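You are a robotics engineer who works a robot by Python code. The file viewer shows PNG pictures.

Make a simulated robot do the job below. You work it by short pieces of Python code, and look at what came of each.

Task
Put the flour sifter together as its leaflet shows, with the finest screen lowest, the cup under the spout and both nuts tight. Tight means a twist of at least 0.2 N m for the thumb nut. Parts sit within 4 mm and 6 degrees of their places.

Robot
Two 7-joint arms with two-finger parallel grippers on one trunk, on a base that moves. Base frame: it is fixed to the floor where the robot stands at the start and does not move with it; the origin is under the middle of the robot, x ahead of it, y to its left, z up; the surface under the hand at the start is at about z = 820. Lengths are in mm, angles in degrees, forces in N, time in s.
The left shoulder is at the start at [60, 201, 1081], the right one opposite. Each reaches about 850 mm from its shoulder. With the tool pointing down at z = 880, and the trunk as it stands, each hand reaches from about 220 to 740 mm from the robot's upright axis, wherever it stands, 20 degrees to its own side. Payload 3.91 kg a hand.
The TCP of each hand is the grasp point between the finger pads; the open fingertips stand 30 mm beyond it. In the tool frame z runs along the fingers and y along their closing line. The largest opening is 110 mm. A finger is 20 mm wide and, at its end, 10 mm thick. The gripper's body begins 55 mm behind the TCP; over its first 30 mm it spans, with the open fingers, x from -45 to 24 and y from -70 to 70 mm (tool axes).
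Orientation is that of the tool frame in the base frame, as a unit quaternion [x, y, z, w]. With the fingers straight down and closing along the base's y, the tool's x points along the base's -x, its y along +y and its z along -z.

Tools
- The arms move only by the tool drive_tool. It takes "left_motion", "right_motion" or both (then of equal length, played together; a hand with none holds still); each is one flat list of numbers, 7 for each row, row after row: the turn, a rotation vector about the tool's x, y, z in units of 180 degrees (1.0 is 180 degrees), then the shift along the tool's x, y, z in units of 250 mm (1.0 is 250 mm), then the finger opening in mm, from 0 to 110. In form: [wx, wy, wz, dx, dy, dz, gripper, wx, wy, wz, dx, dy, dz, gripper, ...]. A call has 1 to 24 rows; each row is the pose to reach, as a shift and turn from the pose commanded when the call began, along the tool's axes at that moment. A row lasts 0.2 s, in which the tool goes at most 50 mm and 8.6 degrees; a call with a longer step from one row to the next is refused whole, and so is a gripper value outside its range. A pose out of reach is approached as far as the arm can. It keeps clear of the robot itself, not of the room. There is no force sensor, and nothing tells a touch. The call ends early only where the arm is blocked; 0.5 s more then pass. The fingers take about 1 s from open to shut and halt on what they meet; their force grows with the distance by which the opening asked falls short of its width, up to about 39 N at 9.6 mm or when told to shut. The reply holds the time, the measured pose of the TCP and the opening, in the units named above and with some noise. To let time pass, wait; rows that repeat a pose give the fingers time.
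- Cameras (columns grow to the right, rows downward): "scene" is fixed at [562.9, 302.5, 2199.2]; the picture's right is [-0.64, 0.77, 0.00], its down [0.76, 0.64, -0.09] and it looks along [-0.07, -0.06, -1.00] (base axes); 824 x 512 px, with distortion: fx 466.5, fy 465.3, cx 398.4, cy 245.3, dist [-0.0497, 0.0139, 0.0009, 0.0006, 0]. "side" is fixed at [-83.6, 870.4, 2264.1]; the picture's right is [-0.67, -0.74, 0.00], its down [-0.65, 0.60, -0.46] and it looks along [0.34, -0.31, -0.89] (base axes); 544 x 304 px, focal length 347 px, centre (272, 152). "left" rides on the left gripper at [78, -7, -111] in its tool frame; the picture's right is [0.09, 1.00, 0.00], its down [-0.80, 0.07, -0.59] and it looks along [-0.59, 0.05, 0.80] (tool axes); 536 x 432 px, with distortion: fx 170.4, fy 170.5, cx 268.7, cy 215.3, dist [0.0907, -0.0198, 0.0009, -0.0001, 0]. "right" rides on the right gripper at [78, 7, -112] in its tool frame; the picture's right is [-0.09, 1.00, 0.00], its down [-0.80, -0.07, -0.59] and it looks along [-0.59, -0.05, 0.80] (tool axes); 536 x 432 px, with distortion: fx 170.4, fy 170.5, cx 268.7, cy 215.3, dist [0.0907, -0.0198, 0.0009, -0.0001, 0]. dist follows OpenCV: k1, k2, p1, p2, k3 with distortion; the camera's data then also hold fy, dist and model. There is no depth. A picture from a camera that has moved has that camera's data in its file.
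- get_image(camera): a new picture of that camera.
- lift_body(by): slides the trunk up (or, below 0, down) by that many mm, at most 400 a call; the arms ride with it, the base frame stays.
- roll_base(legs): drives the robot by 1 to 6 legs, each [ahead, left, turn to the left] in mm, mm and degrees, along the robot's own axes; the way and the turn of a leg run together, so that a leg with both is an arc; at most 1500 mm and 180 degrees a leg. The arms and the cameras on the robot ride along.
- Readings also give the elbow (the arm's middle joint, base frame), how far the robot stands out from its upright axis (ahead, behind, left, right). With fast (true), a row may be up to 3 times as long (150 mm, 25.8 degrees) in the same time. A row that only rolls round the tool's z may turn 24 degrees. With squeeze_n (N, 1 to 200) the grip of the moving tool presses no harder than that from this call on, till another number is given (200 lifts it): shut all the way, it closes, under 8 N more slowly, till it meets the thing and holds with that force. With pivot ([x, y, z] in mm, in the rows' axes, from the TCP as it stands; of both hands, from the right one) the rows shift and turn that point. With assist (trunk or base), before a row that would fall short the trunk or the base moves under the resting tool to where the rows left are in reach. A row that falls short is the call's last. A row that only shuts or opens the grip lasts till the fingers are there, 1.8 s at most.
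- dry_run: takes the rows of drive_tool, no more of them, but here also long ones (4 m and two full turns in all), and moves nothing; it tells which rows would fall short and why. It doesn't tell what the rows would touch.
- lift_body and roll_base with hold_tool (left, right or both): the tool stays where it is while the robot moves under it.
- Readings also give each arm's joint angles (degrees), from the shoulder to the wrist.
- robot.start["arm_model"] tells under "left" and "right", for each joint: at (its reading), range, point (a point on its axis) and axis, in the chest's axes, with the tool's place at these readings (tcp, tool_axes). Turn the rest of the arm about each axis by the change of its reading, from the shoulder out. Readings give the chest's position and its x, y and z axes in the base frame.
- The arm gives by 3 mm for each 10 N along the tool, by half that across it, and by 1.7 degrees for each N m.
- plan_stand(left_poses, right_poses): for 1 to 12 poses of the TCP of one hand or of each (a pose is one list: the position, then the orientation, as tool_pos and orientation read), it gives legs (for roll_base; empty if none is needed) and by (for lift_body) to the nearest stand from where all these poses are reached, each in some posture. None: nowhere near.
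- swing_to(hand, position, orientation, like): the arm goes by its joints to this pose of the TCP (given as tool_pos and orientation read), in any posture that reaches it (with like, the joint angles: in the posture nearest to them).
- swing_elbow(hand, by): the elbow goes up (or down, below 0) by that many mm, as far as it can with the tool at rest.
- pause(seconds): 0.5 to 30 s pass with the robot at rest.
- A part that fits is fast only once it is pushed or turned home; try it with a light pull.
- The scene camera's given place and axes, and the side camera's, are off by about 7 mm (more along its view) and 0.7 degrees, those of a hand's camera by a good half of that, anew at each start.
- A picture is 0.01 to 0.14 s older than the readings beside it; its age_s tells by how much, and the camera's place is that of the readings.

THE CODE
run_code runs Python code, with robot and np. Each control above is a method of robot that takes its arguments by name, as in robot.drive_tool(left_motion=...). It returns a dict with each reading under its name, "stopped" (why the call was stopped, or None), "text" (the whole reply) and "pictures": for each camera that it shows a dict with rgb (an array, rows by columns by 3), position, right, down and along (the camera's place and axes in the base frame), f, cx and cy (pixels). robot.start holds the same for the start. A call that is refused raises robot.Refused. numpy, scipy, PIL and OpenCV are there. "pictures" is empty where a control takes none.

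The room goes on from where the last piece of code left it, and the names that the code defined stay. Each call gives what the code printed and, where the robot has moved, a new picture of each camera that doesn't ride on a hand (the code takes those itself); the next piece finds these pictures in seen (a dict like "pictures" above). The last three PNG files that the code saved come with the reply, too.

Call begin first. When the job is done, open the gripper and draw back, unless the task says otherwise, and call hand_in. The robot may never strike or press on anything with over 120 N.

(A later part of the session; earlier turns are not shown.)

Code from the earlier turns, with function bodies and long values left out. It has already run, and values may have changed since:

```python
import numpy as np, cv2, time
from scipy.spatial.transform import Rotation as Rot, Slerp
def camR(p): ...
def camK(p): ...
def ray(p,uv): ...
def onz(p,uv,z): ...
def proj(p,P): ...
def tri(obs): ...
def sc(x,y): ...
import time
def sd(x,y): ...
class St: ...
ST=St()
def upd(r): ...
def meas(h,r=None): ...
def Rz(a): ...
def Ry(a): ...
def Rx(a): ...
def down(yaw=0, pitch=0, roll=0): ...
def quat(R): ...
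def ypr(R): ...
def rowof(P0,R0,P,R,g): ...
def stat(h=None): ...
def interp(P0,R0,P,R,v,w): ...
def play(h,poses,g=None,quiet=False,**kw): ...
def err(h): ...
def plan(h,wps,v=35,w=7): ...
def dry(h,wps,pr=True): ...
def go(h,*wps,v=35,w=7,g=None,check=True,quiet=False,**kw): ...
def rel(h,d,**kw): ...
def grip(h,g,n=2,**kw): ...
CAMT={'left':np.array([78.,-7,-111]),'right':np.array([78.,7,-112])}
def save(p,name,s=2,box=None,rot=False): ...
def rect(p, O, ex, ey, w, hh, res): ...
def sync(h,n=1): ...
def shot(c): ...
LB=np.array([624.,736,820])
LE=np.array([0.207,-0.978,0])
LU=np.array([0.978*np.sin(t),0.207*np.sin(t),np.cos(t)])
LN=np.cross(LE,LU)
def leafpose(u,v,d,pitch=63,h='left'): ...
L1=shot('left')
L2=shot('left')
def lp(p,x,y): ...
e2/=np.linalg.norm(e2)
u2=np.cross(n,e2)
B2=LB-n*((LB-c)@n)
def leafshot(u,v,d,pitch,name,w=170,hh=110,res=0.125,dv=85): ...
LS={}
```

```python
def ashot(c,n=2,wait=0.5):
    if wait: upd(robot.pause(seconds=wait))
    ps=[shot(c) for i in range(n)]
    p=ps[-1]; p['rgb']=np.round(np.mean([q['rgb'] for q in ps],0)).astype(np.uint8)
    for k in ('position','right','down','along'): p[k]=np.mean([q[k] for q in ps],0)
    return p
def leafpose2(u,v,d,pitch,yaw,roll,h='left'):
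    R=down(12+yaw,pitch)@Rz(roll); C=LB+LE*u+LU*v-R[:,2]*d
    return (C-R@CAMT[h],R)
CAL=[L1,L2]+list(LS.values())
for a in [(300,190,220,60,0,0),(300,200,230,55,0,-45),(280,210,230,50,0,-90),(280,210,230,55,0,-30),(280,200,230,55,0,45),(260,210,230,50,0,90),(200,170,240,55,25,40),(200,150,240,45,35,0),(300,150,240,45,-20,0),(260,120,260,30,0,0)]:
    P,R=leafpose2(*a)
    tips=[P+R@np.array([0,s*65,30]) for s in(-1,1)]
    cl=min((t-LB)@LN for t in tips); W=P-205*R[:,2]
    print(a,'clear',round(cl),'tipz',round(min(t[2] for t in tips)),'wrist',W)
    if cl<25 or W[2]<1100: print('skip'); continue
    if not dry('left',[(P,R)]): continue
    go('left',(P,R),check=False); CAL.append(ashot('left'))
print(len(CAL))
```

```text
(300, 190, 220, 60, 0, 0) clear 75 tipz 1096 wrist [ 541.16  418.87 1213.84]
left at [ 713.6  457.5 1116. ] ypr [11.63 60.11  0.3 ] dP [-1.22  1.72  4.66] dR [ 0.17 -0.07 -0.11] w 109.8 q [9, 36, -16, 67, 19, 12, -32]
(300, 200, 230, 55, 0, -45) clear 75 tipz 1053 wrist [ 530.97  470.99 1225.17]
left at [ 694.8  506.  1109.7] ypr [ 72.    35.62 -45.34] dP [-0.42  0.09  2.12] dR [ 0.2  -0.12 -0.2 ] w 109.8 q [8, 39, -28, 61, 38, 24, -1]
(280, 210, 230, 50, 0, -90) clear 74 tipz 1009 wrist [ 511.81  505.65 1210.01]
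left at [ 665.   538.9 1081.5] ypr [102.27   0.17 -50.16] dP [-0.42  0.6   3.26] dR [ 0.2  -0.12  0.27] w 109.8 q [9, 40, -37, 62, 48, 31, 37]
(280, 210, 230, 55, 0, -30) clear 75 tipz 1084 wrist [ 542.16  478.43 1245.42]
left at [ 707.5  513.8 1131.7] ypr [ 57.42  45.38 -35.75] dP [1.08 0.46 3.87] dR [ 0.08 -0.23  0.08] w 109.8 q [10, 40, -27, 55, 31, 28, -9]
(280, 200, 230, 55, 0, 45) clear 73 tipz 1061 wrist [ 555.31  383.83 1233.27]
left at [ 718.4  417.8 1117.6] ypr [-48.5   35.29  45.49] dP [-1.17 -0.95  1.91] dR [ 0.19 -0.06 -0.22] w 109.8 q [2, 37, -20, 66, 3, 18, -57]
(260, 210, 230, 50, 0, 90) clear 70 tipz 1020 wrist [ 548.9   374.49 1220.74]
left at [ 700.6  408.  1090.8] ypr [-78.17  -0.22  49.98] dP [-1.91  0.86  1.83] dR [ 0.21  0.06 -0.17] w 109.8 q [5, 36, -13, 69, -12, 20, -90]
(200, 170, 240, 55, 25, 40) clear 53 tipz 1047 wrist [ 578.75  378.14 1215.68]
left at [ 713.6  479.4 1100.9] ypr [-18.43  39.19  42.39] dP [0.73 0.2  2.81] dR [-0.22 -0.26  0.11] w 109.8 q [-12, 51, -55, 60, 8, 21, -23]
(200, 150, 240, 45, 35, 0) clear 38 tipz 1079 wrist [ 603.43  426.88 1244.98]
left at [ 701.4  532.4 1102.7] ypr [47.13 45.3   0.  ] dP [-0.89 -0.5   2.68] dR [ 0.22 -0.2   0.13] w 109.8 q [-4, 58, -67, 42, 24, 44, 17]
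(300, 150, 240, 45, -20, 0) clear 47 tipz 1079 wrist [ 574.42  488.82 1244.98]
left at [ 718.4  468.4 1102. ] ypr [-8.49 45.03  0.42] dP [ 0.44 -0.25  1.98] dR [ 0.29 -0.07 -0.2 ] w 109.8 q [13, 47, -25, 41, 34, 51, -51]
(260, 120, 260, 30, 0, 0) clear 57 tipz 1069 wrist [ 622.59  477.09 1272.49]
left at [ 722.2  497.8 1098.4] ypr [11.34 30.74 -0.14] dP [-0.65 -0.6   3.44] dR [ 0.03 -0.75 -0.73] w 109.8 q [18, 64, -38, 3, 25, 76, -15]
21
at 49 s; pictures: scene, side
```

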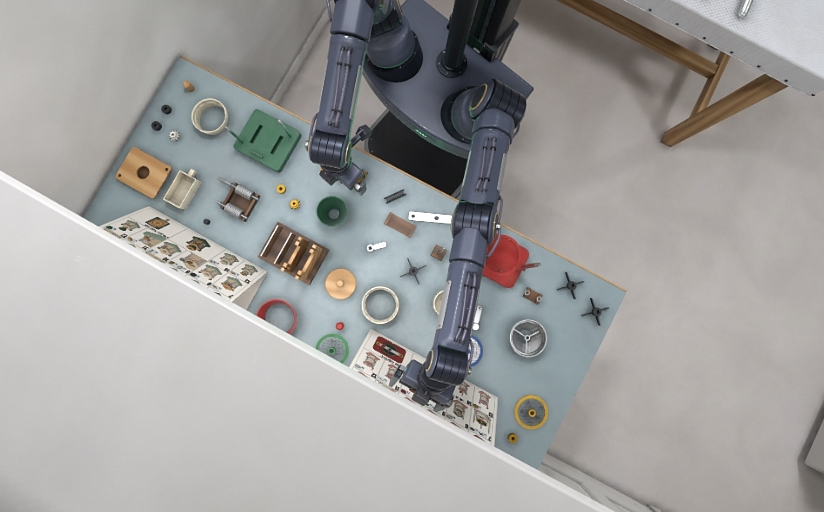

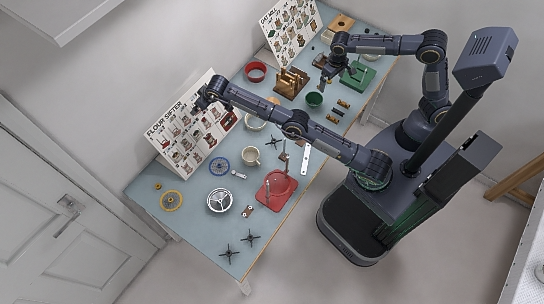

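```python
from scipy.optimize import least_squares
from scipy import sparse
import pickle
# gripper mask (open fingers) for the left camera
gm=np.ones((432,536),np.uint8)
cv2.fillPoly(gm,[np.array([[0,432],[0,300],[100,255],[125,225],[165,195],[196,174],[216,176],[217,205],[204,233],[336,240],[322,208],[328,185],[346,186],[372,210],[395,240],[430,275],[536,330],[536,432]])],0)
HE={'left':np.zeros(6),'right':np.zeros(6)}
def corr(p,he=None):
    if 'raw' in p: p=p['raw']
    he=HE[p.get('hand','left')] if he is None else he
    R=camR(p); q=dict(p); q['raw']=p
    q['position']=np.array(p['position'])+R.T@he[:3]
    R2=Rot.from_rotvec(np.radians(he[3:6])).as_matrix().T@R
    q['right'],q['down'],q['along']=R2
    return q
def rectm(p,O,ex,ey,w,hh,res):
    u,v=np.meshgrid(np.arange(0,w,res),np.arange(0,hh,res))
    P=O+u[...,None]*ex+v[...,None]*ey
    uv=proj(p,P.reshape(-1,3)).reshape(u.shape+(2,)).astype(np.float32)
    g=cv2.remap(cv2.cvtColor(p['rgb'],cv2.COLOR_RGB2GRAY).astype(np.float32),uv[...,0],uv[...,1],cv2.INTER_CUBIC)
    m=cv2.remap(gm,uv[...,0],uv[...,1],cv2.INTER_NEAREST)
    m[(uv[...,0]<3)|(uv[...,1]<3)|(uv[...,0]>532)]=0
    # local resolution mm/px
    J=np.stack([np.gradient(uv,axis=1),np.gradient(uv,axis=0)],-1)
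    s=np.linalg.svd(J[::8,::8],compute_uv=False)[...,1]
    s=cv2.resize(s,(u.shape[1],u.shape[0]))
    return g,m,res/np.maximum(s,1e-6)
def match(CAL,O,ex,ey,sr):
    res=0.5; RS=[rectm(corr(p),O,ex,ey,430,310,res) for p in CAL]
    obs=[];pts=[];H=26
    for y in range(60,580,30):
        for x in range(60,810,30):
            ok=[i for i,(g,m,s) in enumerate(RS) if m[y-H-6:y+H+7,x-H-6:x+H+7].all() and s[y,x]<2.4]
            if len(ok)<4: continue
            ok.sort(key=lambda i:RS[i][2][y,x]); i0=ok[0]
            T=cv2.GaussianBlur(RS[i0][0],(0,0),2.0)[y-H:y+H+1,x-H:x+H+1]
            gx,gy=np.gradient(T); ev=np.linalg.eigvalsh([[np.mean(gx*gx),np.mean(gx*gy)],[np.mean(gx*gy),np.mean(gy*gy)]])
            if ev[0]<5: continue
            o=[]
            for i in ok:
                G=cv2.GaussianBlur(RS[i][0][y-H-sr:y+H+sr+1,x-H-sr:x+H+sr+1],(0,0),2.0 if i==i0 else 1.6)
                C=cv2.matchTemplate(G,T,cv2.TM_CCOEFF_NORMED); _,mx,_,(a,b)=cv2.minMaxLoc(C)
                if mx<0.92 or a in(0,2*sr) or b in(0,2*sr): continue
                gx_=(C[b,a+1]-C[b,a-1])/2;gy_=(C[b+1,a]-C[b-1,a])/2
                Hs=np.array([[C[b,a+1]+C[b,a-1]-2*C[b,a],(C[b+1,a+1]+C[b-1,a-1]-C[b+1,a-1]-C[b-1,a+1])/4],[0,C[b+1,a]+C[b-1,a]-2*C[b,a]]]);Hs[1,0]=Hs[0,1]
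                d=-np.linalg.solve(Hs,[gx_,gy_])
                if np.abs(d).max()>1: continue
                o.append((i,len(pts),*proj(corr(CAL[i]),O+ex*(x+a-sr+d[0])*res+ey*(y+b-sr+d[1])*res)))
            if len(o)>=4: obs+=o; pts.append((x*res,y*res))
    return np.array(obs),np.array(pts)
def ba(CAL,obs,pts,O,ex,ey,perview=None):
    n=np.cross(ex,ey); vi=obs[:,0].astype(int); pi=obs[:,1].astype(int); NV=len(CAL)
    def f(x,full=False):
        he=x[:6]; pl=x[6:9]; pv=x[9:9+6*NV].reshape(-1,6); q=x[9+6*NV:].reshape(-1,2)
        X=O+q[:,:1]*ex+q[:,1:]*ey+(pl[0]+pl[1]*(q[:,:1]-215)/100+pl[2]*(q[:,1:]-155)/100)*n
        r=np.zeros((len(obs),2))
        for i in range(NV):
            k=vi==i
            if k.any(): r[k]=proj(corr(CAL[i],he+pv[i]),X[pi[k]])-obs[k,2:]
        if full: return r,X,pv
        return np.r_[r.ravel(),(pv/np.array(perview)).ravel()*0.15]
    x0=np.r_[HE['left'],0,0,0,np.zeros(6*NV),pts.ravel()]
    Sp=sparse.lil_matrix((2*len(obs)+6*NV,len(x0)),dtype=int); Sp[:2*len(obs),:9]=1
    for k in range(len(obs)):
        Sp[2*k:2*k+2,9+6*vi[k]:15+6*vi[k]]=1; Sp[2*k:2*k+2,9+6*NV+2*pi[k]:11+6*NV+2*pi[k]]=1
    for k in range(6*NV): Sp[2*len(obs)+k,9+k]=1
    from scipy.optimize._numdiff import approx_derivative,group_columns
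    Sp=Sp.tocsr(); gr=group_columns(Sp); x=x0
    for it in range(6):
        r=f(x); J=approx_derivative(f,x,method='2-point',abs_step=1e-4,sparsity=(Sp,gr))
        w=np.ones(len(r)); 
        if it>0: w[:2*len(obs)]=1/np.maximum(1,np.abs(r[:2*len(obs)])/0.3)
        A=(J.T@sparse.diags(w)@J).toarray(); x=x-np.linalg.solve(A+1e-9*np.eye(len(x)),J.T@(w*r))
    r,X,pv=f(x,True); print('rms',r.std(),'he',x[:6],'sd',np.sqrt(np.diag(np.linalg.inv(A))[:6])*0.15,'pl',x[6:9])
    return x,X,pv
O3=B2+u2*315-e2*5; e3=e2.copy(); d3=-u2.copy()
t0=time.time()
for it,sr in enumerate([20,8]):
    obs,pts=match(CAL,O3,e3,d3,sr); print(len(obs),len(pts),np.bincount(obs[:,0].astype(int)))
    x,X,pv=ba(CAL,obs,pts,O3,e3,d3,[.3,.3,.3,.05,.05,.05]); HE['left']=x[:6]
    c=X.mean(0); n=np.linalg.svd(X-c)[2][2]; n*=np.sign(n@LN); e3=e3-n*(e3@n); e3/=np.linalg.norm(e3); d3=-np.cross(n,e3); O3=O3-n*((O3-c)@n)
    print(n,time.time()-t0)
print(pv)
```

```text
2655 290 [216 189  87  95  83 111 137 103  83  98  85 155 126  90 130  97 119 175 108 151 217]
rms 0.15157923272562107 he [-0.41 -0.71 -2.2   0.11 -0.31 -0.22] sd [0.15 0.24 0.28 0.03 0.03 0.03] pl [-8.06  0.87 -2.3 ]
[-0.85 -0.18  0.5 ] 25.138087034225464
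2979 313 [227 206 107 112 110 133 143 106  83 102  84 157 186 147 163  98 118 171 139 155 232]
rms 0.0662992810157317 he [-0.42 -0.66 -2.35  0.1  -0.3  -0.23] sd [0.14 0.24 0.28 0.02 0.03 0.03] pl [-0.14  0.02 -0.01]
[-0.85 -0.18  0.5 ] 43.587355613708496
[[-0.06 -0.01 -0.92  0.01 -0.01 -0.04]
 [-0.49  0.57 -0.24  0.07  0.05  0.04]
 [ 0.19 -0.21  0.66 -0.04 -0.08 -0.1 ]
 [-0.55  0.69 -0.64 -0.06 -0.    0.02]
 [-0.47  0.67 -0.85 -0.04 -0.03  0.09]
 [-1.29  0.32  0.47  0.06  0.   -0.04]
 [ 0.41 -0.18  0.34 -0.   -0.02 -0.03]
 [ 1.31  0.62  0.22 -0.04  0.03 -0.06]
 [-0.44 -0.44  0.31  0.02  0.03 -0.04]
 [-0.64 -0.82  0.46  0.03  0.04  0.06]
 [ 0.47  0.35 -1.45 -0.05  0.04 -0.02]
 [ 0.28 -0.24  0.19 -0.06 -0.06  0.04]
 [ 0.43  0.01 -0.45 -0.09 -0.03  0.01]
 [-0.31 -0.42  0.36 -0.05 -0.05  0.06]
 [ 1.22 -0.13 -0.89  0.02 -0.04 -0.02]
 [ 0.53 -0.97  0.51  0.06 -0.02  0.06]
 [-0.27 -0.55  0.72  0.08  0.1  -0.04]
 [ 0.62 -0.46  0.42  0.06 -0.03 -0.03]
 [ 0.36  0.37  0.28 -0.02  0.11 -0.01]
 [-0.53  0.07  0.46 -0.03  0.03 -0.01]
 [-0.79  0.76  0.03  0.07 -0.04  0.07]]
at 49 s; pictures: none, as the robot has not moved
```

```python
def cs(c='left',n=2,wait=0.5): return corr(ashot(c,n,wait))
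go('left',([560,470,1130],down(12,20)))
V={}
V[0]=cs()
go('left',([420,480,1130],down(12,0))); V[1]=cs()
go('left',([330,470,1130],down(12,0))); V[2]=cs()
for i,k in enumerate('abc'): save(V[i],k,2.5,box=(0,0,536,260),rot=True)
```

```text
left at [ 557.3  469.4 1130. ] ypr [10.91 21.09  0.3 ] dP [-2.7 -0.6  0. ] dR [ 0.49 -1.01 -0.98] w 109.8 q [-8, 30, -48, 65, 14, 63, -26]
left at [ 417.2  482.2 1130.2] ypr [11.36  0.93  0.14] dP [-2.8  2.2  0.2] dR [ 0.32 -0.89 -0.64] w 109.8 q [-13, 20, -55, 75, 1, 80, -28]
left at [ 325.6  471.4 1127.2] ypr [11.13  0.93  0.14] dP [-4.4  1.4 -2.8] dR [ 0.32 -0.89 -0.86] w 109.8 q [-28, -1, -59, 92, -18, 77, -18]
at 55 s; pictures: scene, side, a.png, b.png, c.png
```

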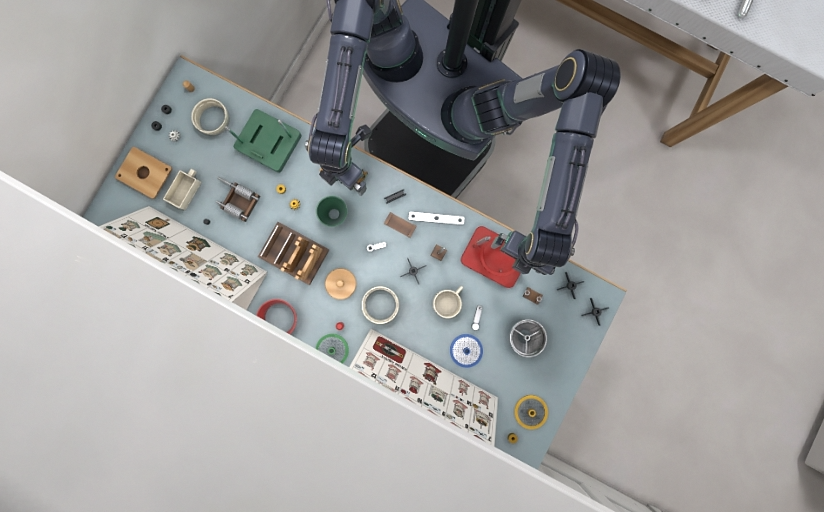

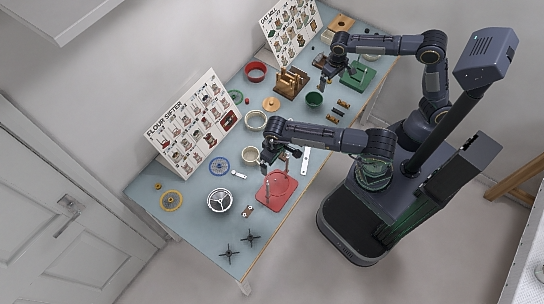

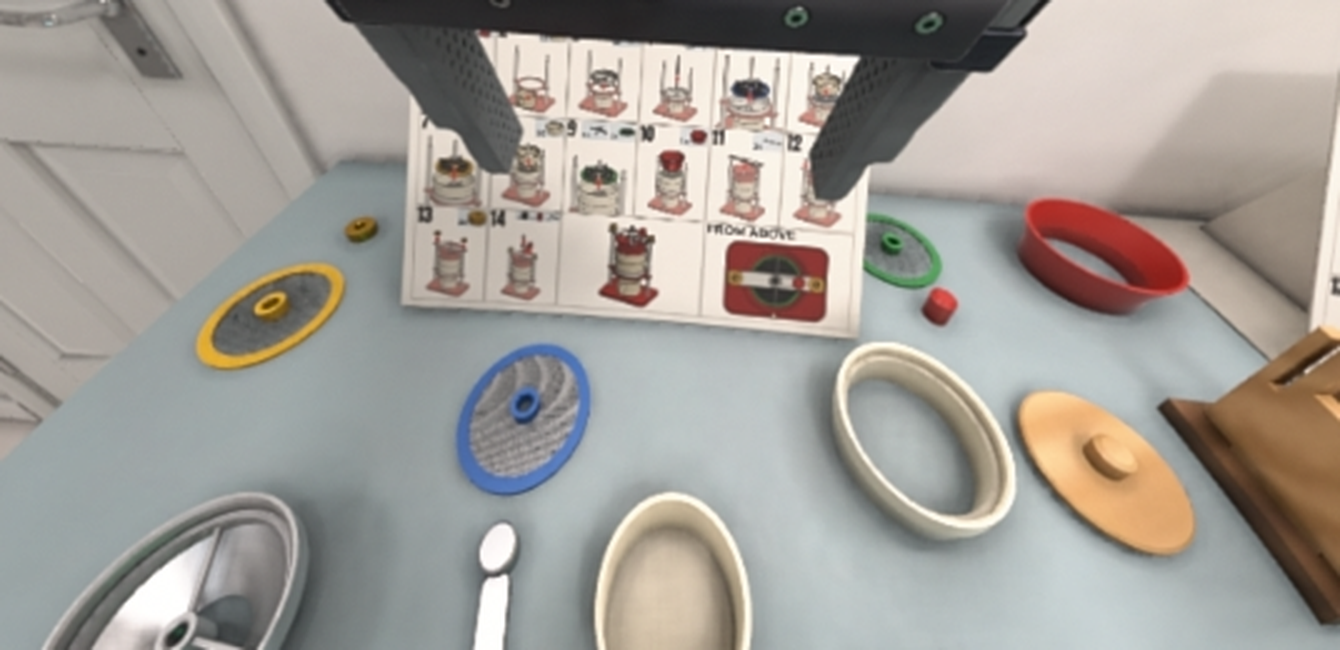

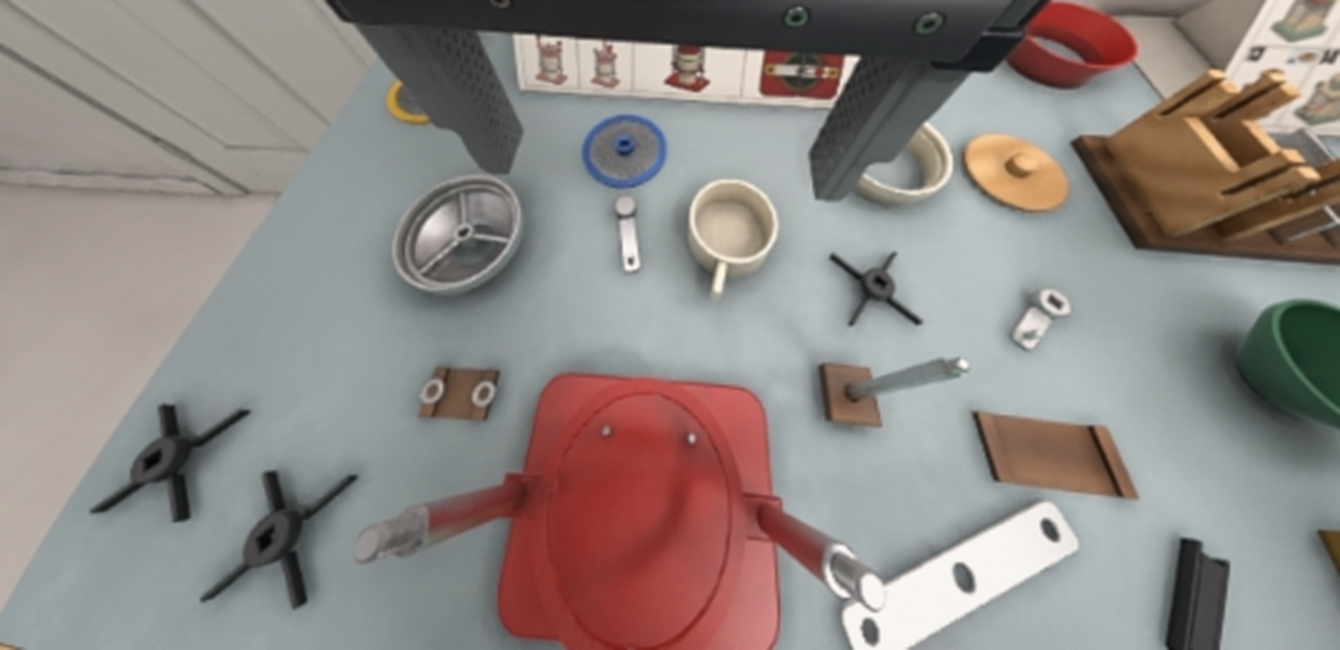

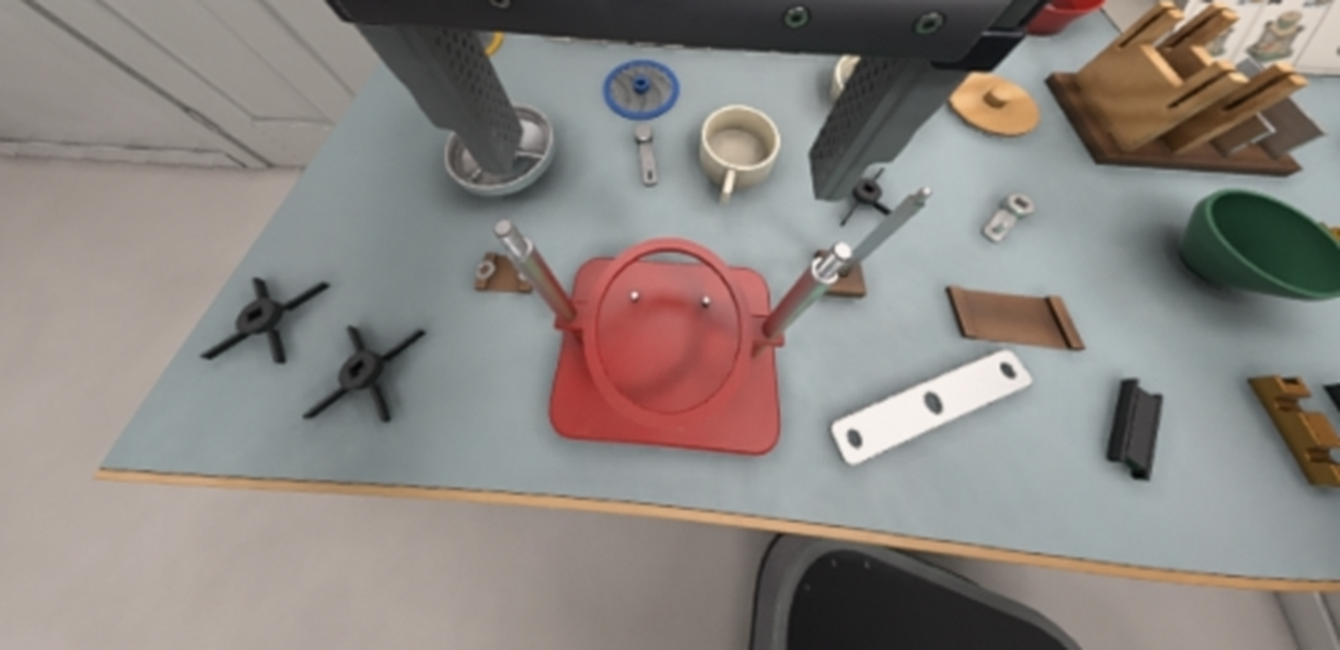

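```python
lib5=r'''
def resync(h): ST.cmd[h]=meas(h)
def settle(h,P=None,R=None,tol=0.35,atol=0.2,n=4,quiet=False):
    # closed loop in free air: bring the measured pose to (P,R)
    if P is None: P=ST.cmd[h][0]
    if R is None: R=ST.cmd[h][1]
    P=np.array(P,float)
    for i in range(n):
        upd(robot.pause(seconds=0.5)); Pm,Rm=meas(h)
        ST.cmd[h]=(Pm,Rm)
        if np.linalg.norm(Pm-P)<tol and np.degrees(np.linalg.norm(Rot.from_matrix(R@Rm.T).as_rotvec()))<atol: break
        play(h,plan(h,[(P,R)],v=20,w=4)+[(P,R)],quiet=True)
    else:
        upd(robot.pause(seconds=0.5))
    ST.cmd[h]=(P,R)
    if not quiet: err(h)
def mv(h,*wps,fine=False,quiet=False,**kw):
    # free-air move, starts from the measured pose
    Pc,Rc=ST.cmd[h]; W=[]
    for wp in wps:
        P,R=wp if (isinstance(wp,tuple) and len(wp)==2) else (wp,None)
        Pc=Pc if P is None else np.array(P,float); Rc=Rc if R is None else R
        W.append((Pc,Rc))
    old=ST.cmd[h]; resync(h)
    if not dry(h,W): ST.cmd[h]=old; raise RuntimeError('dry run failed')
    go(h,*W,check=False,quiet=quiet or fine,**kw)
    if fine: settle(h,quiet=quiet)
def top(p,c,z,size=160,px=640,marks=(),grid=10,yaw=0):
    # view from above at height z: picture up = base +x, picture left = base +y
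    res=size/px; ex=Rz(yaw)@np.array([0,-1.,0]); ey=Rz(yaw)@np.array([-1.,0,0]); C=np.array([c[0],c[1],z],float)
    O=C-ex*size/2-ey*size/2
    a=rect(p,O,ex,ey,size-1e-6,size-1e-6,res).copy()
    if grid and yaw==0:
        for k in range(int(np.ceil((c[1]-size/2)/grid)),int((c[1]+size/2)/grid)+1):
            x=int(round((O[1]-k*grid)/res)); cv2.line(a,(x,0),(x,8),(255,0,0),1)
            if k%2==0: cv2.putText(a,str(k*grid),(x-14,22),0,0.42,(200,0,0),1,cv2.LINE_AA)
        for k in range(int(np.ceil((c[0]-size/2)/grid)),int((c[0]+size/2)/grid)+1):
            y=int(round((O[0]-k*grid)/res)); cv2.line(a,(0,y),(8,y),(255,0,0),1)
            if k%2==0: cv2.putText(a,str(k*grid),(10,y+4),0,0.42,(200,0,0),1,cv2.LINE_AA)
    for m in marks:
        Q=onz(p,proj(p,np.atleast_2d(m)),z); Q=np.atleast_2d(Q)
        for q in Q:
            cv2.circle(a,(int(round((q-O)@ex/res*8)),int(round((q-O)@ey/res*8))),8,(255,0,255),-1,cv2.LINE_AA,3)
    return a
def circ(c,r,n=48,R=None):
    t=np.linspace(0,2*np.pi,n,endpoint=False); X=np.c_[r*np.cos(t),r*np.sin(t),0*t]
    return np.array(c,float)+(X if R is None else X@R.T)
def vcam(p,X,size,px=500,up=(0,0,1)):
    # virtual pinhole camera at the same place, aimed at X; size = mm spanned at X
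    o=np.array(p['position']); a=np.array(X,float)-o; D=np.linalg.norm(a); a/=D
    up=np.array(up,float)
    if abs(a@up)>0.985: up=camR(p)[1]
    r=np.cross(a,up); r/=np.linalg.norm(r); d=np.cross(a,r); f=px*D/size
    q=dict(position=o,right=r,down=d,along=a,f=f,cx=(px-1)/2,cy=(px-1)/2)
    q['rgb']=rect(p,np.array(X,float)-(r+d)*size/2*(px-1)/px,r,d,size-1e-6,size-1e-6,size/px)
    return q
def draw(q,marks=(),ticks=True,col=(255,0,255)):
    a=q['rgb'].copy(); cols=[col,(0,255,0),(0,200,255),(255,255,0)]
    for i,m in enumerate(marks):
        for u in np.atleast_2d(proj(q,np.atleast_2d(m))):
            if abs(u).max()<5000: cv2.circle(a,(int(round(u[0]*8)),int(round(u[1]*8))),9,cols[i%4],-1,cv2.LINE_AA,3)
    return a
def tile(ims,name,cols=None):
    cols=cols or len(ims); ims=list(ims)
    while len(ims)%cols: ims.append(np.zeros_like(ims[0]))
    save(np.vstack([np.hstack(ims[i:i+cols]) for i in range(0,len(ims),cols)]),name,1)
def campose(X,d,yaw,pitch,h='left',off=12):
    # tool pose that puts point X at distance d, 'off' degrees from the tool's z toward the fingers
    R=down(yaw,pitch); a=R@np.array([-np.sin(np.radians(off)),0,np.cos(np.radians(off))])
    return (np.array(X,float)-a*d-R@CAMT[h],R)
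'''
open('lib5.py','w').write(lib5); exec(lib5)
mv('left',([260,470,1130],down(12,0))); V[3]=cs()
mv('left',([280,560,1110],down(12,0))); V[4]=cs()
mv('left',([300,380,1110],down(12,0))); V[5]=cs()
tile([vcam(V[i],[310,466,930],330,500)['rgb'] for i in (2,3,4,5)],'a',2)
```

```text
left at [ 261.4  471.9 1132.8] ypr [12.06  0.11 -0.01] dP [1.4 1.9 2.8] dR [ 0.01 -0.11  0.06] w 109.8 q [-26, -17, -50, 99, -31, 84, -10]
left at [ 277.1  560.8 1108.9] ypr [12.17 -0.35 -0.08] dP [-2.9  0.8 -1.1] dR [-0.15  0.33  0.17] w 109.8 q [-15, 12, -77, 85, 1, 75, -48]
left at [ 303.9  380.1 1109.4] ypr [12.17 -0.    0.  ] dP [ 3.9  0.1 -0.6] dR [ 0.   -0.    0.17] w 109.8 q [-35, -13, -45, 108, -30, 79, 8]
at 60 s; pictures: scene, side, a.png
```

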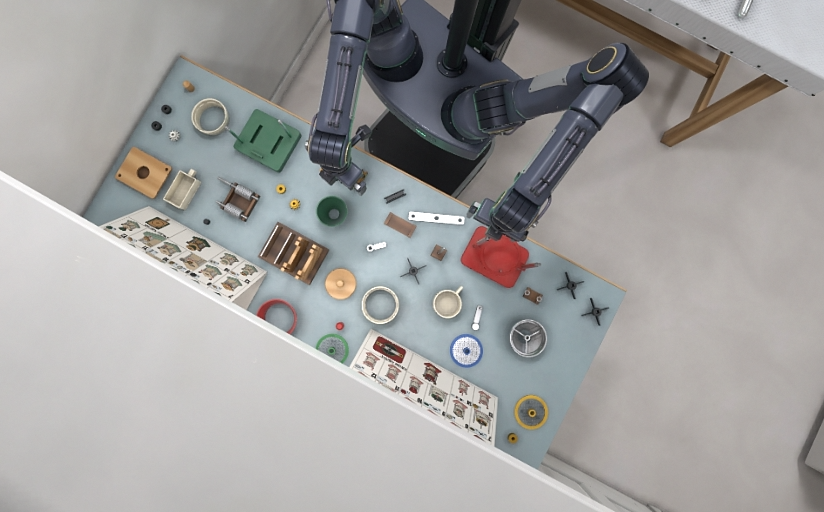

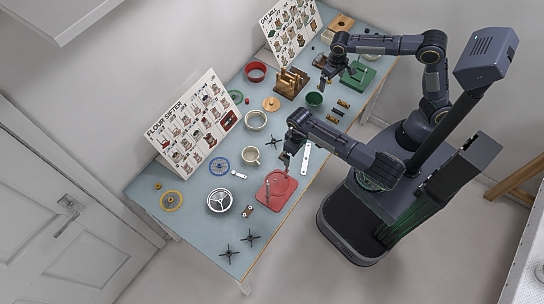

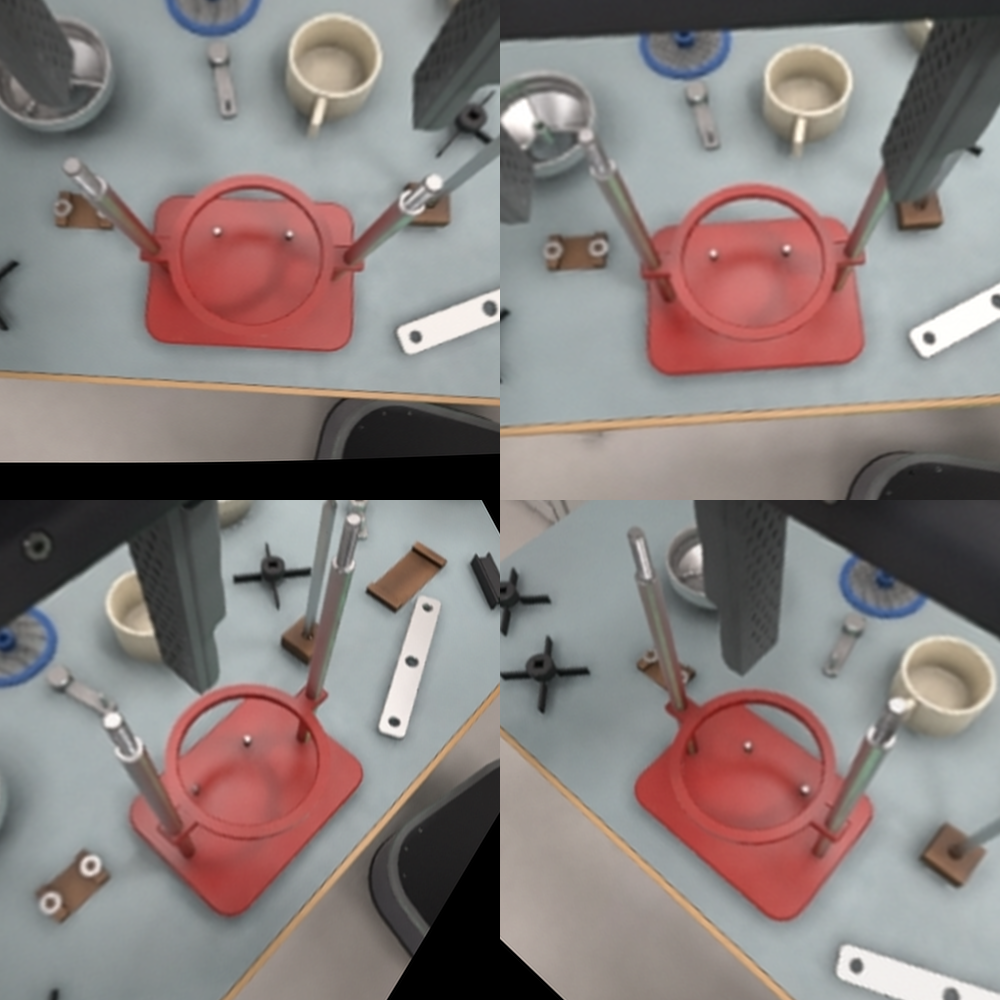

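```python
err('left')
mv('left',([308,466,1110],down(12,0)))
for i in range(3): upd(robot.pause(seconds=0.5)); err('left')
settle('left')
for d in ([1,0,0],[1,0,0],[-1,0,0],[0,1,0],[0,-.5,0],[0,0,-1],[0,0,-5],[0,0,5]):
    rel('left',d,check=False,quiet=True); a=meas('left')[0]-ST.cmd['left'][0]; upd(robot.pause(seconds=0.5)); print(d,a,meas('left')[0]-ST.cmd['left'][0],ST.r['chest position'],ST.r['time_s'])
```

```text
left at [ 304.   380.5 1109.4] ypr [12.17 -0.01 -0.11] dP [ 4.   0.5 -0.6] dR [-0.11 -0.01  0.17] w 109.8 q [-35, -13, -46, 108, -30, 79, 8]
left at [ 307.1  463.6 1110.6] ypr [12.29  0.24  0.09] dP [-0.9 -2.4  0.6] dR [ 0.14 -0.22  0.29] w 109.8 q [-32, -6, -60, 98, -24, 76, -13]
left at [ 307.1  463.5 1110.6] ypr [12.29  0.24  0.09] dP [-0.9 -2.5  0.6] dR [ 0.14 -0.22  0.29] w 109.8 q [-32, -6, -60, 98, -24, 76, -13]
left at [ 307.   463.5 1110.6] ypr [12.29  0.24  0.09] dP [-1.  -2.5  0.6] dR [ 0.14 -0.22  0.29] w 109.8 q [-32, -6, -60, 98, -24, 76, -13]
left at [ 307.   463.5 1110.6] ypr [12.29  0.24  0.09] dP [-1.  -2.5  0.6] dR [ 0.14 -0.22  0.29] w 109.8 q [-32, -6, -60, 98, -24, 76, -13]
left at [ 307.3  466.1 1109.4] ypr [12.06 -0.01 -0.11] dP [-0.7  0.1 -0.6] dR [-0.11 -0.01  0.06] w 109.8 q [-32, -5, -61, 97, -23, 76, -14]
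[1, 0, 0] [-0.7 -0.3  0.5] [-0.7 -0.2  0.6] [1.1, 1.9, 1080.4] 69.1
[1, 0, 0] [ 0.  -0.6  0.8] [ 0.1 -1.4 -1.3] [1.1, 1.9, 1080.4] 70.3
[-1, 0, 0] [ 0.9 -1.5 -1.3] [ 0.7 -1.6 -1.4] [1.1, 1.9, 1080.4] 71.1
[0, 1, 0] [ 0.7 -2.6 -1.4] [ 0.7 -2.6 -1.4] [1.1, 1.9, 1080.4] 71.9
[0, -0.5, 0] [-0.7  0.  -0.7] [-0.7 -0.1 -0.7] [1.1, 1.9, 1080.4] 72.9
[0, 0, -1] [-1.4  0.2  0.3] [-1.5  0.2  0.3] [1.1, 1.9, 1080.4] 73.9
[0, 0, -5] [-0.5  0.4  0.8] [-0.4  0.3  0.9] [1.1, 1.9, 1080.4] 74.9
[0, 0, 5] [-1.   0.6  1.6] [-1.1  0.7  1.4] [1.1, 1.9, 1080.4] 75.9
at 76 s; pictures: scene, side
```

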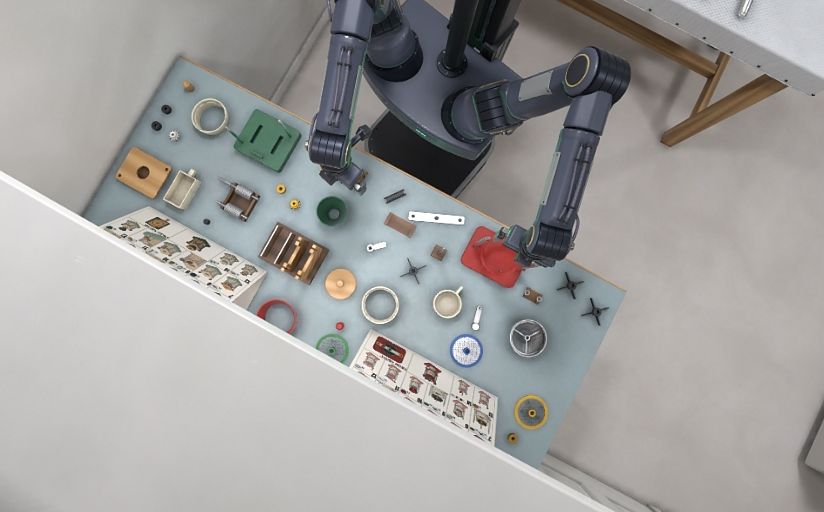

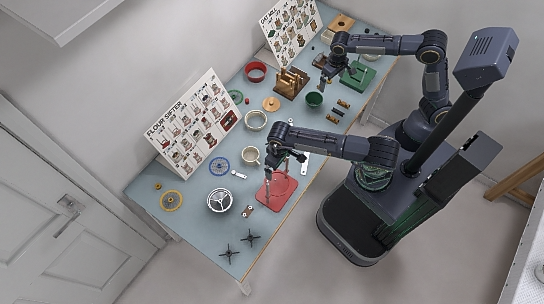

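```python
Q=[vcam(V[i],[310,466,930],330,500) for i in (2,3,4,5)]
PL,e=tri([(Q[0],(72,165)),(Q[1],(87,135)),(Q[2],(112,220)),(Q[3],(135,35))]); print(PL,e)
PR,e=tri([(Q[0],(434,182)),(Q[2],(354,21)),(Q[3],(400,203))]); print(PR,e)
def track(p0,p1,X,size=24):
    # shift (mm, in the horizontal plane of X) of the patch round X from p0 to p1
    a=cv2.cvtColor(top(p0,X,X[2],size,120,grid=0),cv2.COLOR_RGB2GRAY).astype(np.float32)
    b=cv2.cvtColor(top(p1,X,X[2],size*1.5,180,grid=0),cv2.COLOR_RGB2GRAY).astype(np.float32)
    C=cv2.matchTemplate(b,a,cv2.TM_CCOEFF_NORMED); _,mx,_,(i,j)=cv2.minMaxLoc(C)
    i=min(max(i,1),59);j=min(max(j,1),59)
    di=(C[j,i-1]-C[j,i+1])/2/(C[j,i-1]+C[j,i+1]-2*C[j,i]); dj=(C[j-1,i]-C[j+1,i])/2/(C[j-1,i]+C[j+1,i]-2*C[j,i])
    return np.array([-(j+dj-30),-(i+di-30)])*size/120
mv('left',([345,474,1110],down(12,0)))
p0=cs(); c0=ST.cmd['left'][0].copy(); m0=meas('left')[0]
for d in ([1,0,0],[1,0,0],[-1,0,0],[0,1,0],[0,-.5,0],[0,-.5,0],[-1,0,0],[0,0,0],[0,0,5],[0,0,-5]):
    rel('left',d,check=False,quiet=True); p1=cs()
    q=dict(p0); q['rgb']=p1['rgb']
    a,b=track(p0,q,PL,16),track(p0,q,PR,16)
    a2,b2=track(p0,p1,PL,16),track(p0,p1,PR,16)
    print('cmd',ST.cmd['left'][0]-c0,'read',meas('left')[0]-m0,'vis',-(a+b)/2,'resid using reading',(a2+b2)/2)
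```

```text
[ 297.64  533.52 1063.38] [array([1.5, 0. ]), array([-2.2,  0.5]), array([3.3, 2.9]), array([ 2.3, -3.2])]
[ 327.87  397.48 1064.49] [array([ 0.3, -0.9]), array([0.3, 0.2]), array([-0.6,  0.3])]
left at [ 346.5  472.4 1107.4] ypr [12.06 -0.01 -0.11] dP [ 1.5 -1.6 -2.6] dR [-0.11 -0.01  0.06] w 109.8 q [-29, 9, -69, 91, -7, 73, -25]
cmd [1. 0. 0.] read [-0.6  1.4  1.3] vis [ 0.82 -0.14] resid using reading [ 0.62 -0.63]
cmd [2. 0. 0.] read [1.5 0.1 0.9] vis [1.19 0.23] resid using reading [ 0.64 -0.51]
cmd [1. 0. 0.] read [1.1 0.  0.8] vis [0.8 0.1] resid using reading [ 0.7  -0.53]
cmd [1. 1. 0.] read [1.6 1.2 1.4] vis [0.58 1.24] resid using reading [ 1.23 -0.25]
cmd [1.  0.5 0. ] read [1.6 1.2 1.4] vis [0.55 1.18] resid using reading [ 1.25 -0.25]
cmd [1. 0. 0.] read [0.8 1.2 0.7] vis [0.84 0.36] resid using reading [0.57 0.98]
cmd [0. 0. 0.] read [0.1 0.2 2.2] vis [-0.04  0.25] resid using reading [1.03 0.8 ]
cmd [0. 0. 0.] read [0.2 0.3 2.2] vis [-0.02  0.32] resid using reading [0.98 0.79]
cmd [0. 0. 5.] read [-0.3  1.6  6.1] vis [0.76 0.67] resid using reading [1.51 0.2 ]
cmd [0. 0. 0.] read [-0.4  0.9  2.5] vis [-0.34  0.43] resid using reading [-0.39 -0.3 ]
at 87 s; pictures: scene, side
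```

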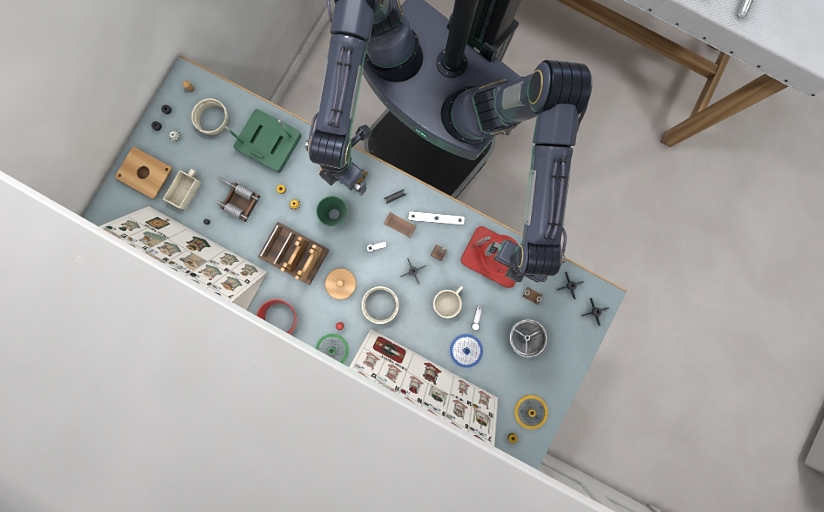

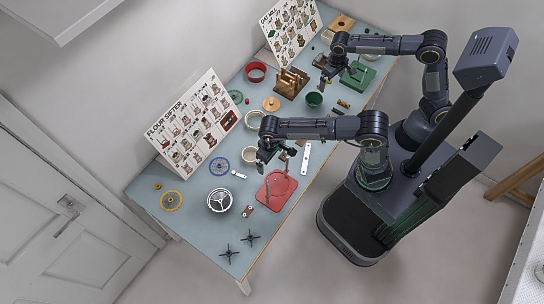

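```python
lib6=r'''
def blend(h,k=0.4):
    Pm,Rm=meas(h); Pc,Rc=ST.cmd[h]
    d=Pm-Pc; rv=Rot.from_matrix(Rm@Rc.T).as_rotvec()
    if np.linalg.norm(d)>4 or np.degrees(np.linalg.norm(rv))>0.8: k=0.85
    ST.cmd[h]=(Pc+k*d,Rot.from_rotvec(k*rv).as_matrix()@Rc)
def boxpts(x0,x1,y0,y1,z0,z1,s=9):
    g=[np.linspace(a,b,max(2,int(np.ceil((b-a)/s))+1)) for a,b in((x0,x1),(y0,y1),(z0,z1))]
    X=np.stack(np.meshgrid(*g,indexing='ij'),-1).reshape(-1,3)
    k=(X[:,0]==x0)|(X[:,0]==x1)|(X[:,1]==y0)|(X[:,1]==y1)|(X[:,2]==z0)|(X[:,2]==z1)
    return X[k]
BODY=np.vstack([boxpts(-45,24,-70,70,-85,-55),boxpts(-48,45,-72,72,-135,-85),boxpts(-50,50,-50,50,-250,-135,14),boxpts(45,112,-32,32,-150,-92)])
def handpts(w):
    F=[boxpts(-10,10,w/2,w/2+10,0,30,7),boxpts(-12,12,w/2,w/2+17,-55,0,7)]
    F=np.vstack(F); return np.vstack([F,F*[1,-1,1]]),BODY
OB={}
TZ=820.
def clear(h,poses,w=None,skip=(),extra=None):
    F,B=handpts(ST.r[h+'_width'] if w is None else w); H=np.vstack([F,B]+([extra] if extra is not None else [])); best={}
    for ps in poses:
        X=ps[0]+H@ps[1].T
        for k,o in OB.items():
            if k in skip: continue
            if callable(o): d=o(X).min()
            else:
                a=np.hypot(X[:,0]-o[0],X[:,1]-o[1])-o[2]; b=X[:,2]-o[3]
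                d=np.where((a>0)&(b>0),np.hypot(a,b),np.maximum(a,b)).min()
            best[k]=min(best.get(k,1e9),d)
    return sorted([(round(float(v),1),k) for k,v in best.items()])
def mv(h,*wps,quiet=False,margin=12,skip=(),v=35,w=7,g=None,extra=None,**kw):
    Pc,Rc=ST.cmd[h]; W=[]
    for wp in wps:
        P,R=wp if (isinstance(wp,tuple) and len(wp)==2) else (wp,None)
        Pc=Pc if P is None else np.array(P,float); Rc=Rc if R is None else R
        W.append((Pc,Rc))
    for wd in {ST.r[h+'_width'],ST.r[h+'_width'] if g is None else g}:
        c=clear(h,plan(h,W,v=8,w=3),wd,skip,extra)
        if c[0][0]<margin: raise RuntimeError('clearance %s'%c[:3])
    if not dry(h,W): raise RuntimeError('dry run failed')
    go(h,*W,check=False,quiet=True,v=v,w=w,g=g,**kw)
    upd(robot.pause(seconds=0.5))
    if not quiet: err(h)
    LOG.append((h,ST.cmd[h],ST.r))
    blend(h)
LOG=[]
def leafd(B,E,U,wd=425,hh=305):
    N=np.cross(E,U)
    def f(X):
        Y=X-B; u=Y@E; v=Y@U; n=Y@N
        du=np.maximum(np.maximum(-u,u-wd),0); dv=np.maximum(v-hh,0)
        back=np.where(Y@(N*[1,1,0])/np.linalg.norm(N[:2])<-hh*np.linalg.norm(U[:2])-10,-n,0)
        return np.sqrt(du**2+dv**2+np.maximum(n,0)**2+back**2)
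    return f
'''
open('lib6.py','w').write(lib6); exec(lib6)
OB.update(table=lambda X:X[:,2]-TZ,postL=(297.6,533.5,8,1065),postR=(327.9,397.5,8,1065),stand=(313,465,105,835),holder=(313,465,62,925),shaft=(412,328,12,1020),cup=(508,443,42,885),handle=(465,445,15,885),funnel=(437,688,56,875),ring1=(640,295,54,865),wood=(640,20,110,960),gfun=(520,5,45,900),
  leaf=leafd(B2+np.array([8,0,0])*0,e3,-d3),wall=lambda X:-(X[:,:2]-np.array([700,950]))@np.array([0.978,0.207]))
print(clear('left',[ST.cmd['left']])[:4])
mv('left',([400,480,1110],down(12,0)),campose([508,443,860],235,12,0)); V[6]=cs()
mv('left',campose([575,572,825],200,12,10)); V[7]=cs()
mv('left',campose([437,688,850],235,12,0)); V[8]=cs()
tile([vcam(V[6],[500,443,860],160)['rgb'],vcam(V[7],[578,575,825],130)['rgb'],vcam(V[8],[437,688,850],150)['rgb'],vcam(V[7],[437,688,850],150)['rgb']],'a',2)
```

```text
[(21.6, 'postR'), (22.1, 'postL'), (102.6, 'shaft'), (155.0, 'holder')]
left at [534.4 455.4 976.8] ypr [12.06 -0.01 -0.11] dP [-0.65 -0.51 -2.06] dR [-0.11 -0.01  0.06] w 109.8 q [-2, 47, -51, 66, 20, 68, -27]
left at [593.6 582.6 912.9] ypr [11.97  9.82  0.12] dP [-0.65 -0.65 -1.77] dR [ 0.08  0.2  -0.01] w 109.8 q [23, 62, -42, 34, 27, 68, -33]
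left at [466.2 699.7 966.9] ypr [11.93  0.22 -0.14] dP [ 2.15 -1.21 -1.96] dR [-0.09 -0.24 -0.07] w 109.8 q [44, 62, -40, 11, 25, 93, -41]
at 95 s; pictures: scene, side, a.png
```

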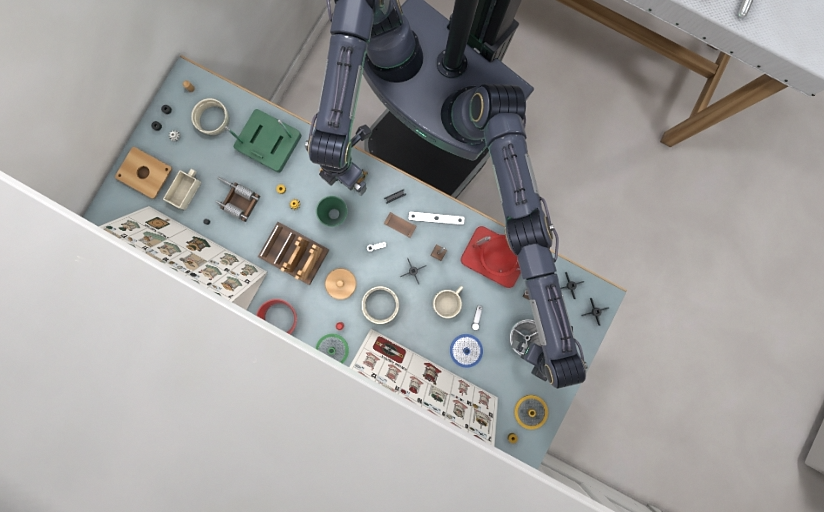

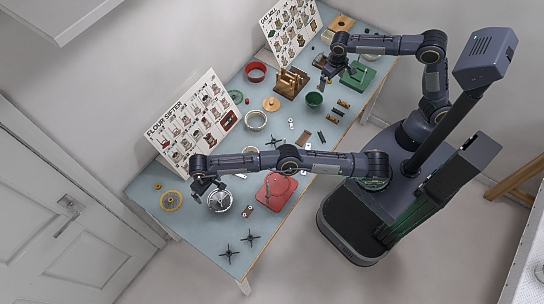

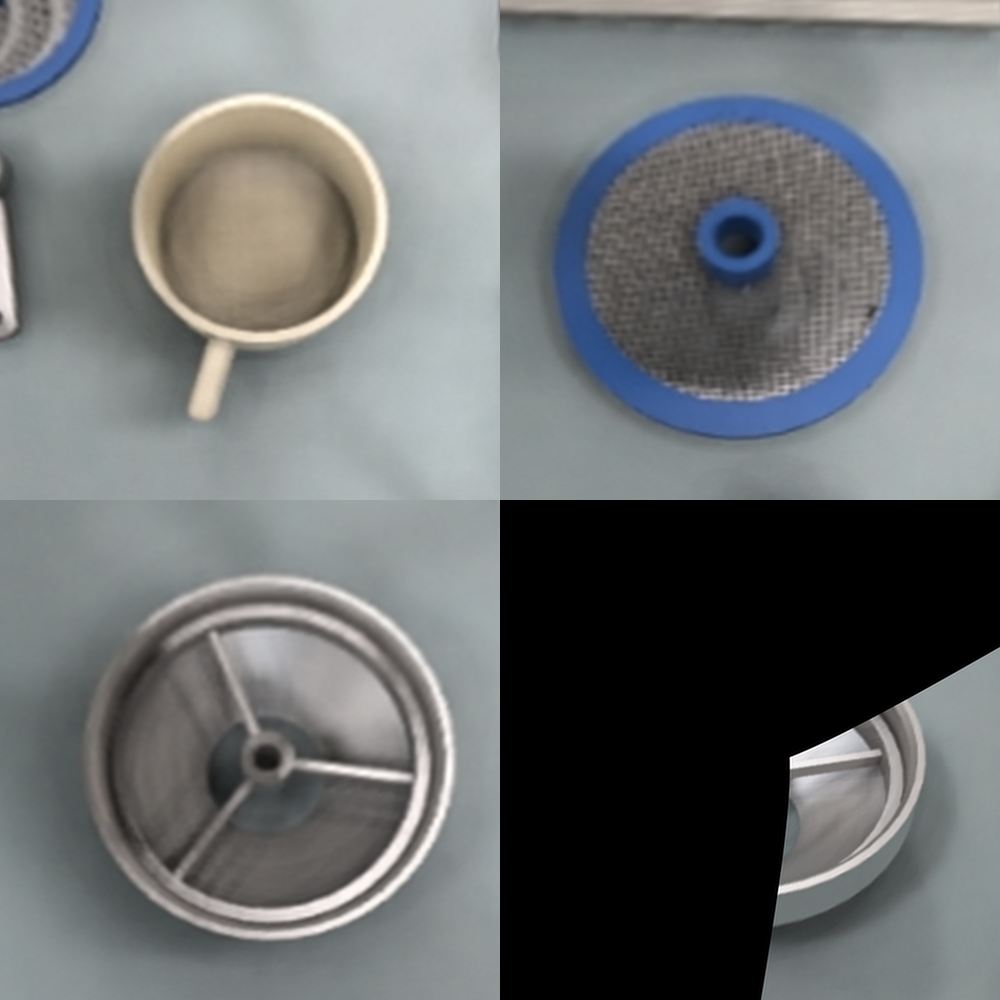

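```python
lib7=r'''
AM=robot.start['arm_model']
def chest(r=None):
    r=r or ST.r; A=np.array(r['chest axes'],float).T; u,s,vt=np.linalg.svd(A); return np.array(r['chest position'],float),u@vt
def fk(h,q,ch=None,jac=False):
    m=AM[h]; R=np.eye(3); t=np.zeros(3); pts=[];axs=[]
    c,A=ch or chest()
    for i in range(7):
        a=np.array(m['axis'][i]); a=a/np.linalg.norm(a); p=np.array(m['point'][i])
        pts.append(c+A@(R@p+t)); axs.append(A@R@a)
        Ri=Rot.from_rotvec(a*np.radians(q[i]-m['at'][i])).as_matrix()
        t=t+R@(p-Ri@p); R=R@Ri
    P=c+A@(R@np.array(m['tcp'])+t); Rt=A@R@np.array(m['tool_axes']).T
    if jac: return P,Rt,np.array(pts),np.array([np.r_[np.cross(a,P-p),a*200] for a,p in zip(axs,pts)]).T
    return P,Rt,np.array(pts)
def ik(h,P,R,q,ch=None,it=12):
    q=np.array(q,float); rg=np.array(AM[h]['range'])
    for i in range(it):
        p,r,pts,J=fk(h,q,ch,True); e=np.r_[P-p,Rot.from_matrix(R@r.T).as_rotvec()*200]
        if np.linalg.norm(e)<0.3: break
        q=np.clip(q+np.degrees(J.T@np.linalg.solve(J@J.T+25*np.eye(6),e)),rg[:,0],rg[:,1])
    return q,pts,np.linalg.norm(e)
def linkpts(pts):
    s=np.linspace(0,1,16)[:,None]
    return np.vstack([pts[1]+(pts[3]-pts[1])*s,pts[3]+(pts[5]-pts[3])*s])
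def obd(o,X):
    if callable(o): return o(X)
    a=np.hypot(X[:,0]-o[0],X[:,1]-o[1])-o[2]; b=X[:,2]-o[3]
    return np.where((a>0)&(b>0),np.hypot(a,b),np.maximum(a,b))
def armclear(h,poses=None):
    q=ST.r[h+'_joint angles']; best={}
    for ps in (poses if poses is not None else [None]):
        if ps is None: pts=fk(h,q)[2]
        else: q,pts,e=ik(h,ps[0],ps[1],q)
        X=linkpts(pts)
        for k,o in OB.items(): best[k]=min(best.get(k,1e9),obd(o,X).min()-55)
    return sorted([(round(float(v)),k) for k,v in best.items()]),q
def mv(h,*wps,quiet=False,margin=12,amargin=25,skip=(),v=35,w=7,g=None,extra=None,**kw):
    Pc,Rc=ST.cmd[h]; W=[]
    for wp in wps:
        P,R=wp if (isinstance(wp,tuple) and len(wp)==2) else (wp,None)
        Pc=Pc if P is None else np.array(P,float); Rc=Rc if R is None else R
        W.append((Pc,Rc))
    for wd in {ST.r[h+'_width'],ST.r[h+'_width'] if g is None else g}:
        c=clear(h,plan(h,W,v=8,w=3),wd,skip,extra)
        if c[0][0]<margin: raise RuntimeError('clearance %s'%c[:3])
    c,q=armclear(h,plan(h,W,v=25,w=8))
    if c[0][0]<amargin: raise RuntimeError('arm clearance %s'%c[:3])
    if not dry(h,W): raise RuntimeError('dry run failed')
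    go(h,*W,check=False,quiet=True,v=v,w=w,g=g,**kw)
    upd(robot.pause(seconds=0.5))
    if not quiet: err(h)
    c=armclear(h)[0]
    if c[0][0]<70: print('  arm clearance now',c[0])
    LOG.append((h,ST.cmd[h],ST.r))
    blend(h)
'''
open('lib7.py','w').write(lib7); exec(lib7)
for h,c,r in LOG:
    P,R,pts=fk(h,r[h+'_joint angles'],chest(r)); print(P-meas(h,r)[0],pts[3],r[h+'_elbow'])
print(armclear('left'))
print(ST.r['text'])
```

```text
[-0.11 -1.52  1.69] [ 309.53  270.32 1299.28] [307.8, 271.2, 1301.6]
[ 0.27 -1.94  0.13] [ 337.98  365.22 1185.79] [337.2, 367.1, 1187.3]
[-2.  -0.8  2.3] [ 277.16  449.23 1156.75] [275.7, 448.6, 1157.3]
([(45, 'postL'), (54, 'postR'), (160, 'shaft'), (165, 'holder'), (206, 'table'), (228, 'wall'), (239, 'funnel'), (243, 'stand'), (255, 'handle'), (260, 'cup'), (275, 'leaf'), (388, 'ring1'), (423, 'wood'), (424, 'gfun')], [43.5, 62.4, -40.2, 10.8, 25.0, 93.0, -41.3])
time_s: 95.4
left_tool_pos: [466.3, 699.6, 966.9]
left_orientation: [-0.104, 0.995, -0.001, 0.002]
left_width: 109.8
left_joint angles: [43.5, 62.4, -40.2, 10.8, 25.0, 93.0, -41.3]
left_elbow: [277.0, 449.9, 1155.8]
right_tool_pos: [445.5, 25.0, 1104.7]
right_orientation: [0.0, 1.0, -0.001, -0.001]
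right_width: 110.1
right_joint angles: [-56.9, 39.4, -32.0, 79.8, 2.4, 75.5, 28.5]
right_elbow: [176.4, -123.7, 1388.5]
trunk travel left (down, up): [-525.0, 65.0]
robot x, y, heading: [-0.6, -3.9, 0.1]
stands out: [519.0, 287.0, 771.0, 295.0]
chest position: [1.3, 1.5, 1080.7]
chest axes: [[1.0, 0.0, -0.002], [0.0, 1.0, -0.0018], [0.002, 0.0018, 1.0]]
at 95 s; pictures: none, as the robot has not moved
```

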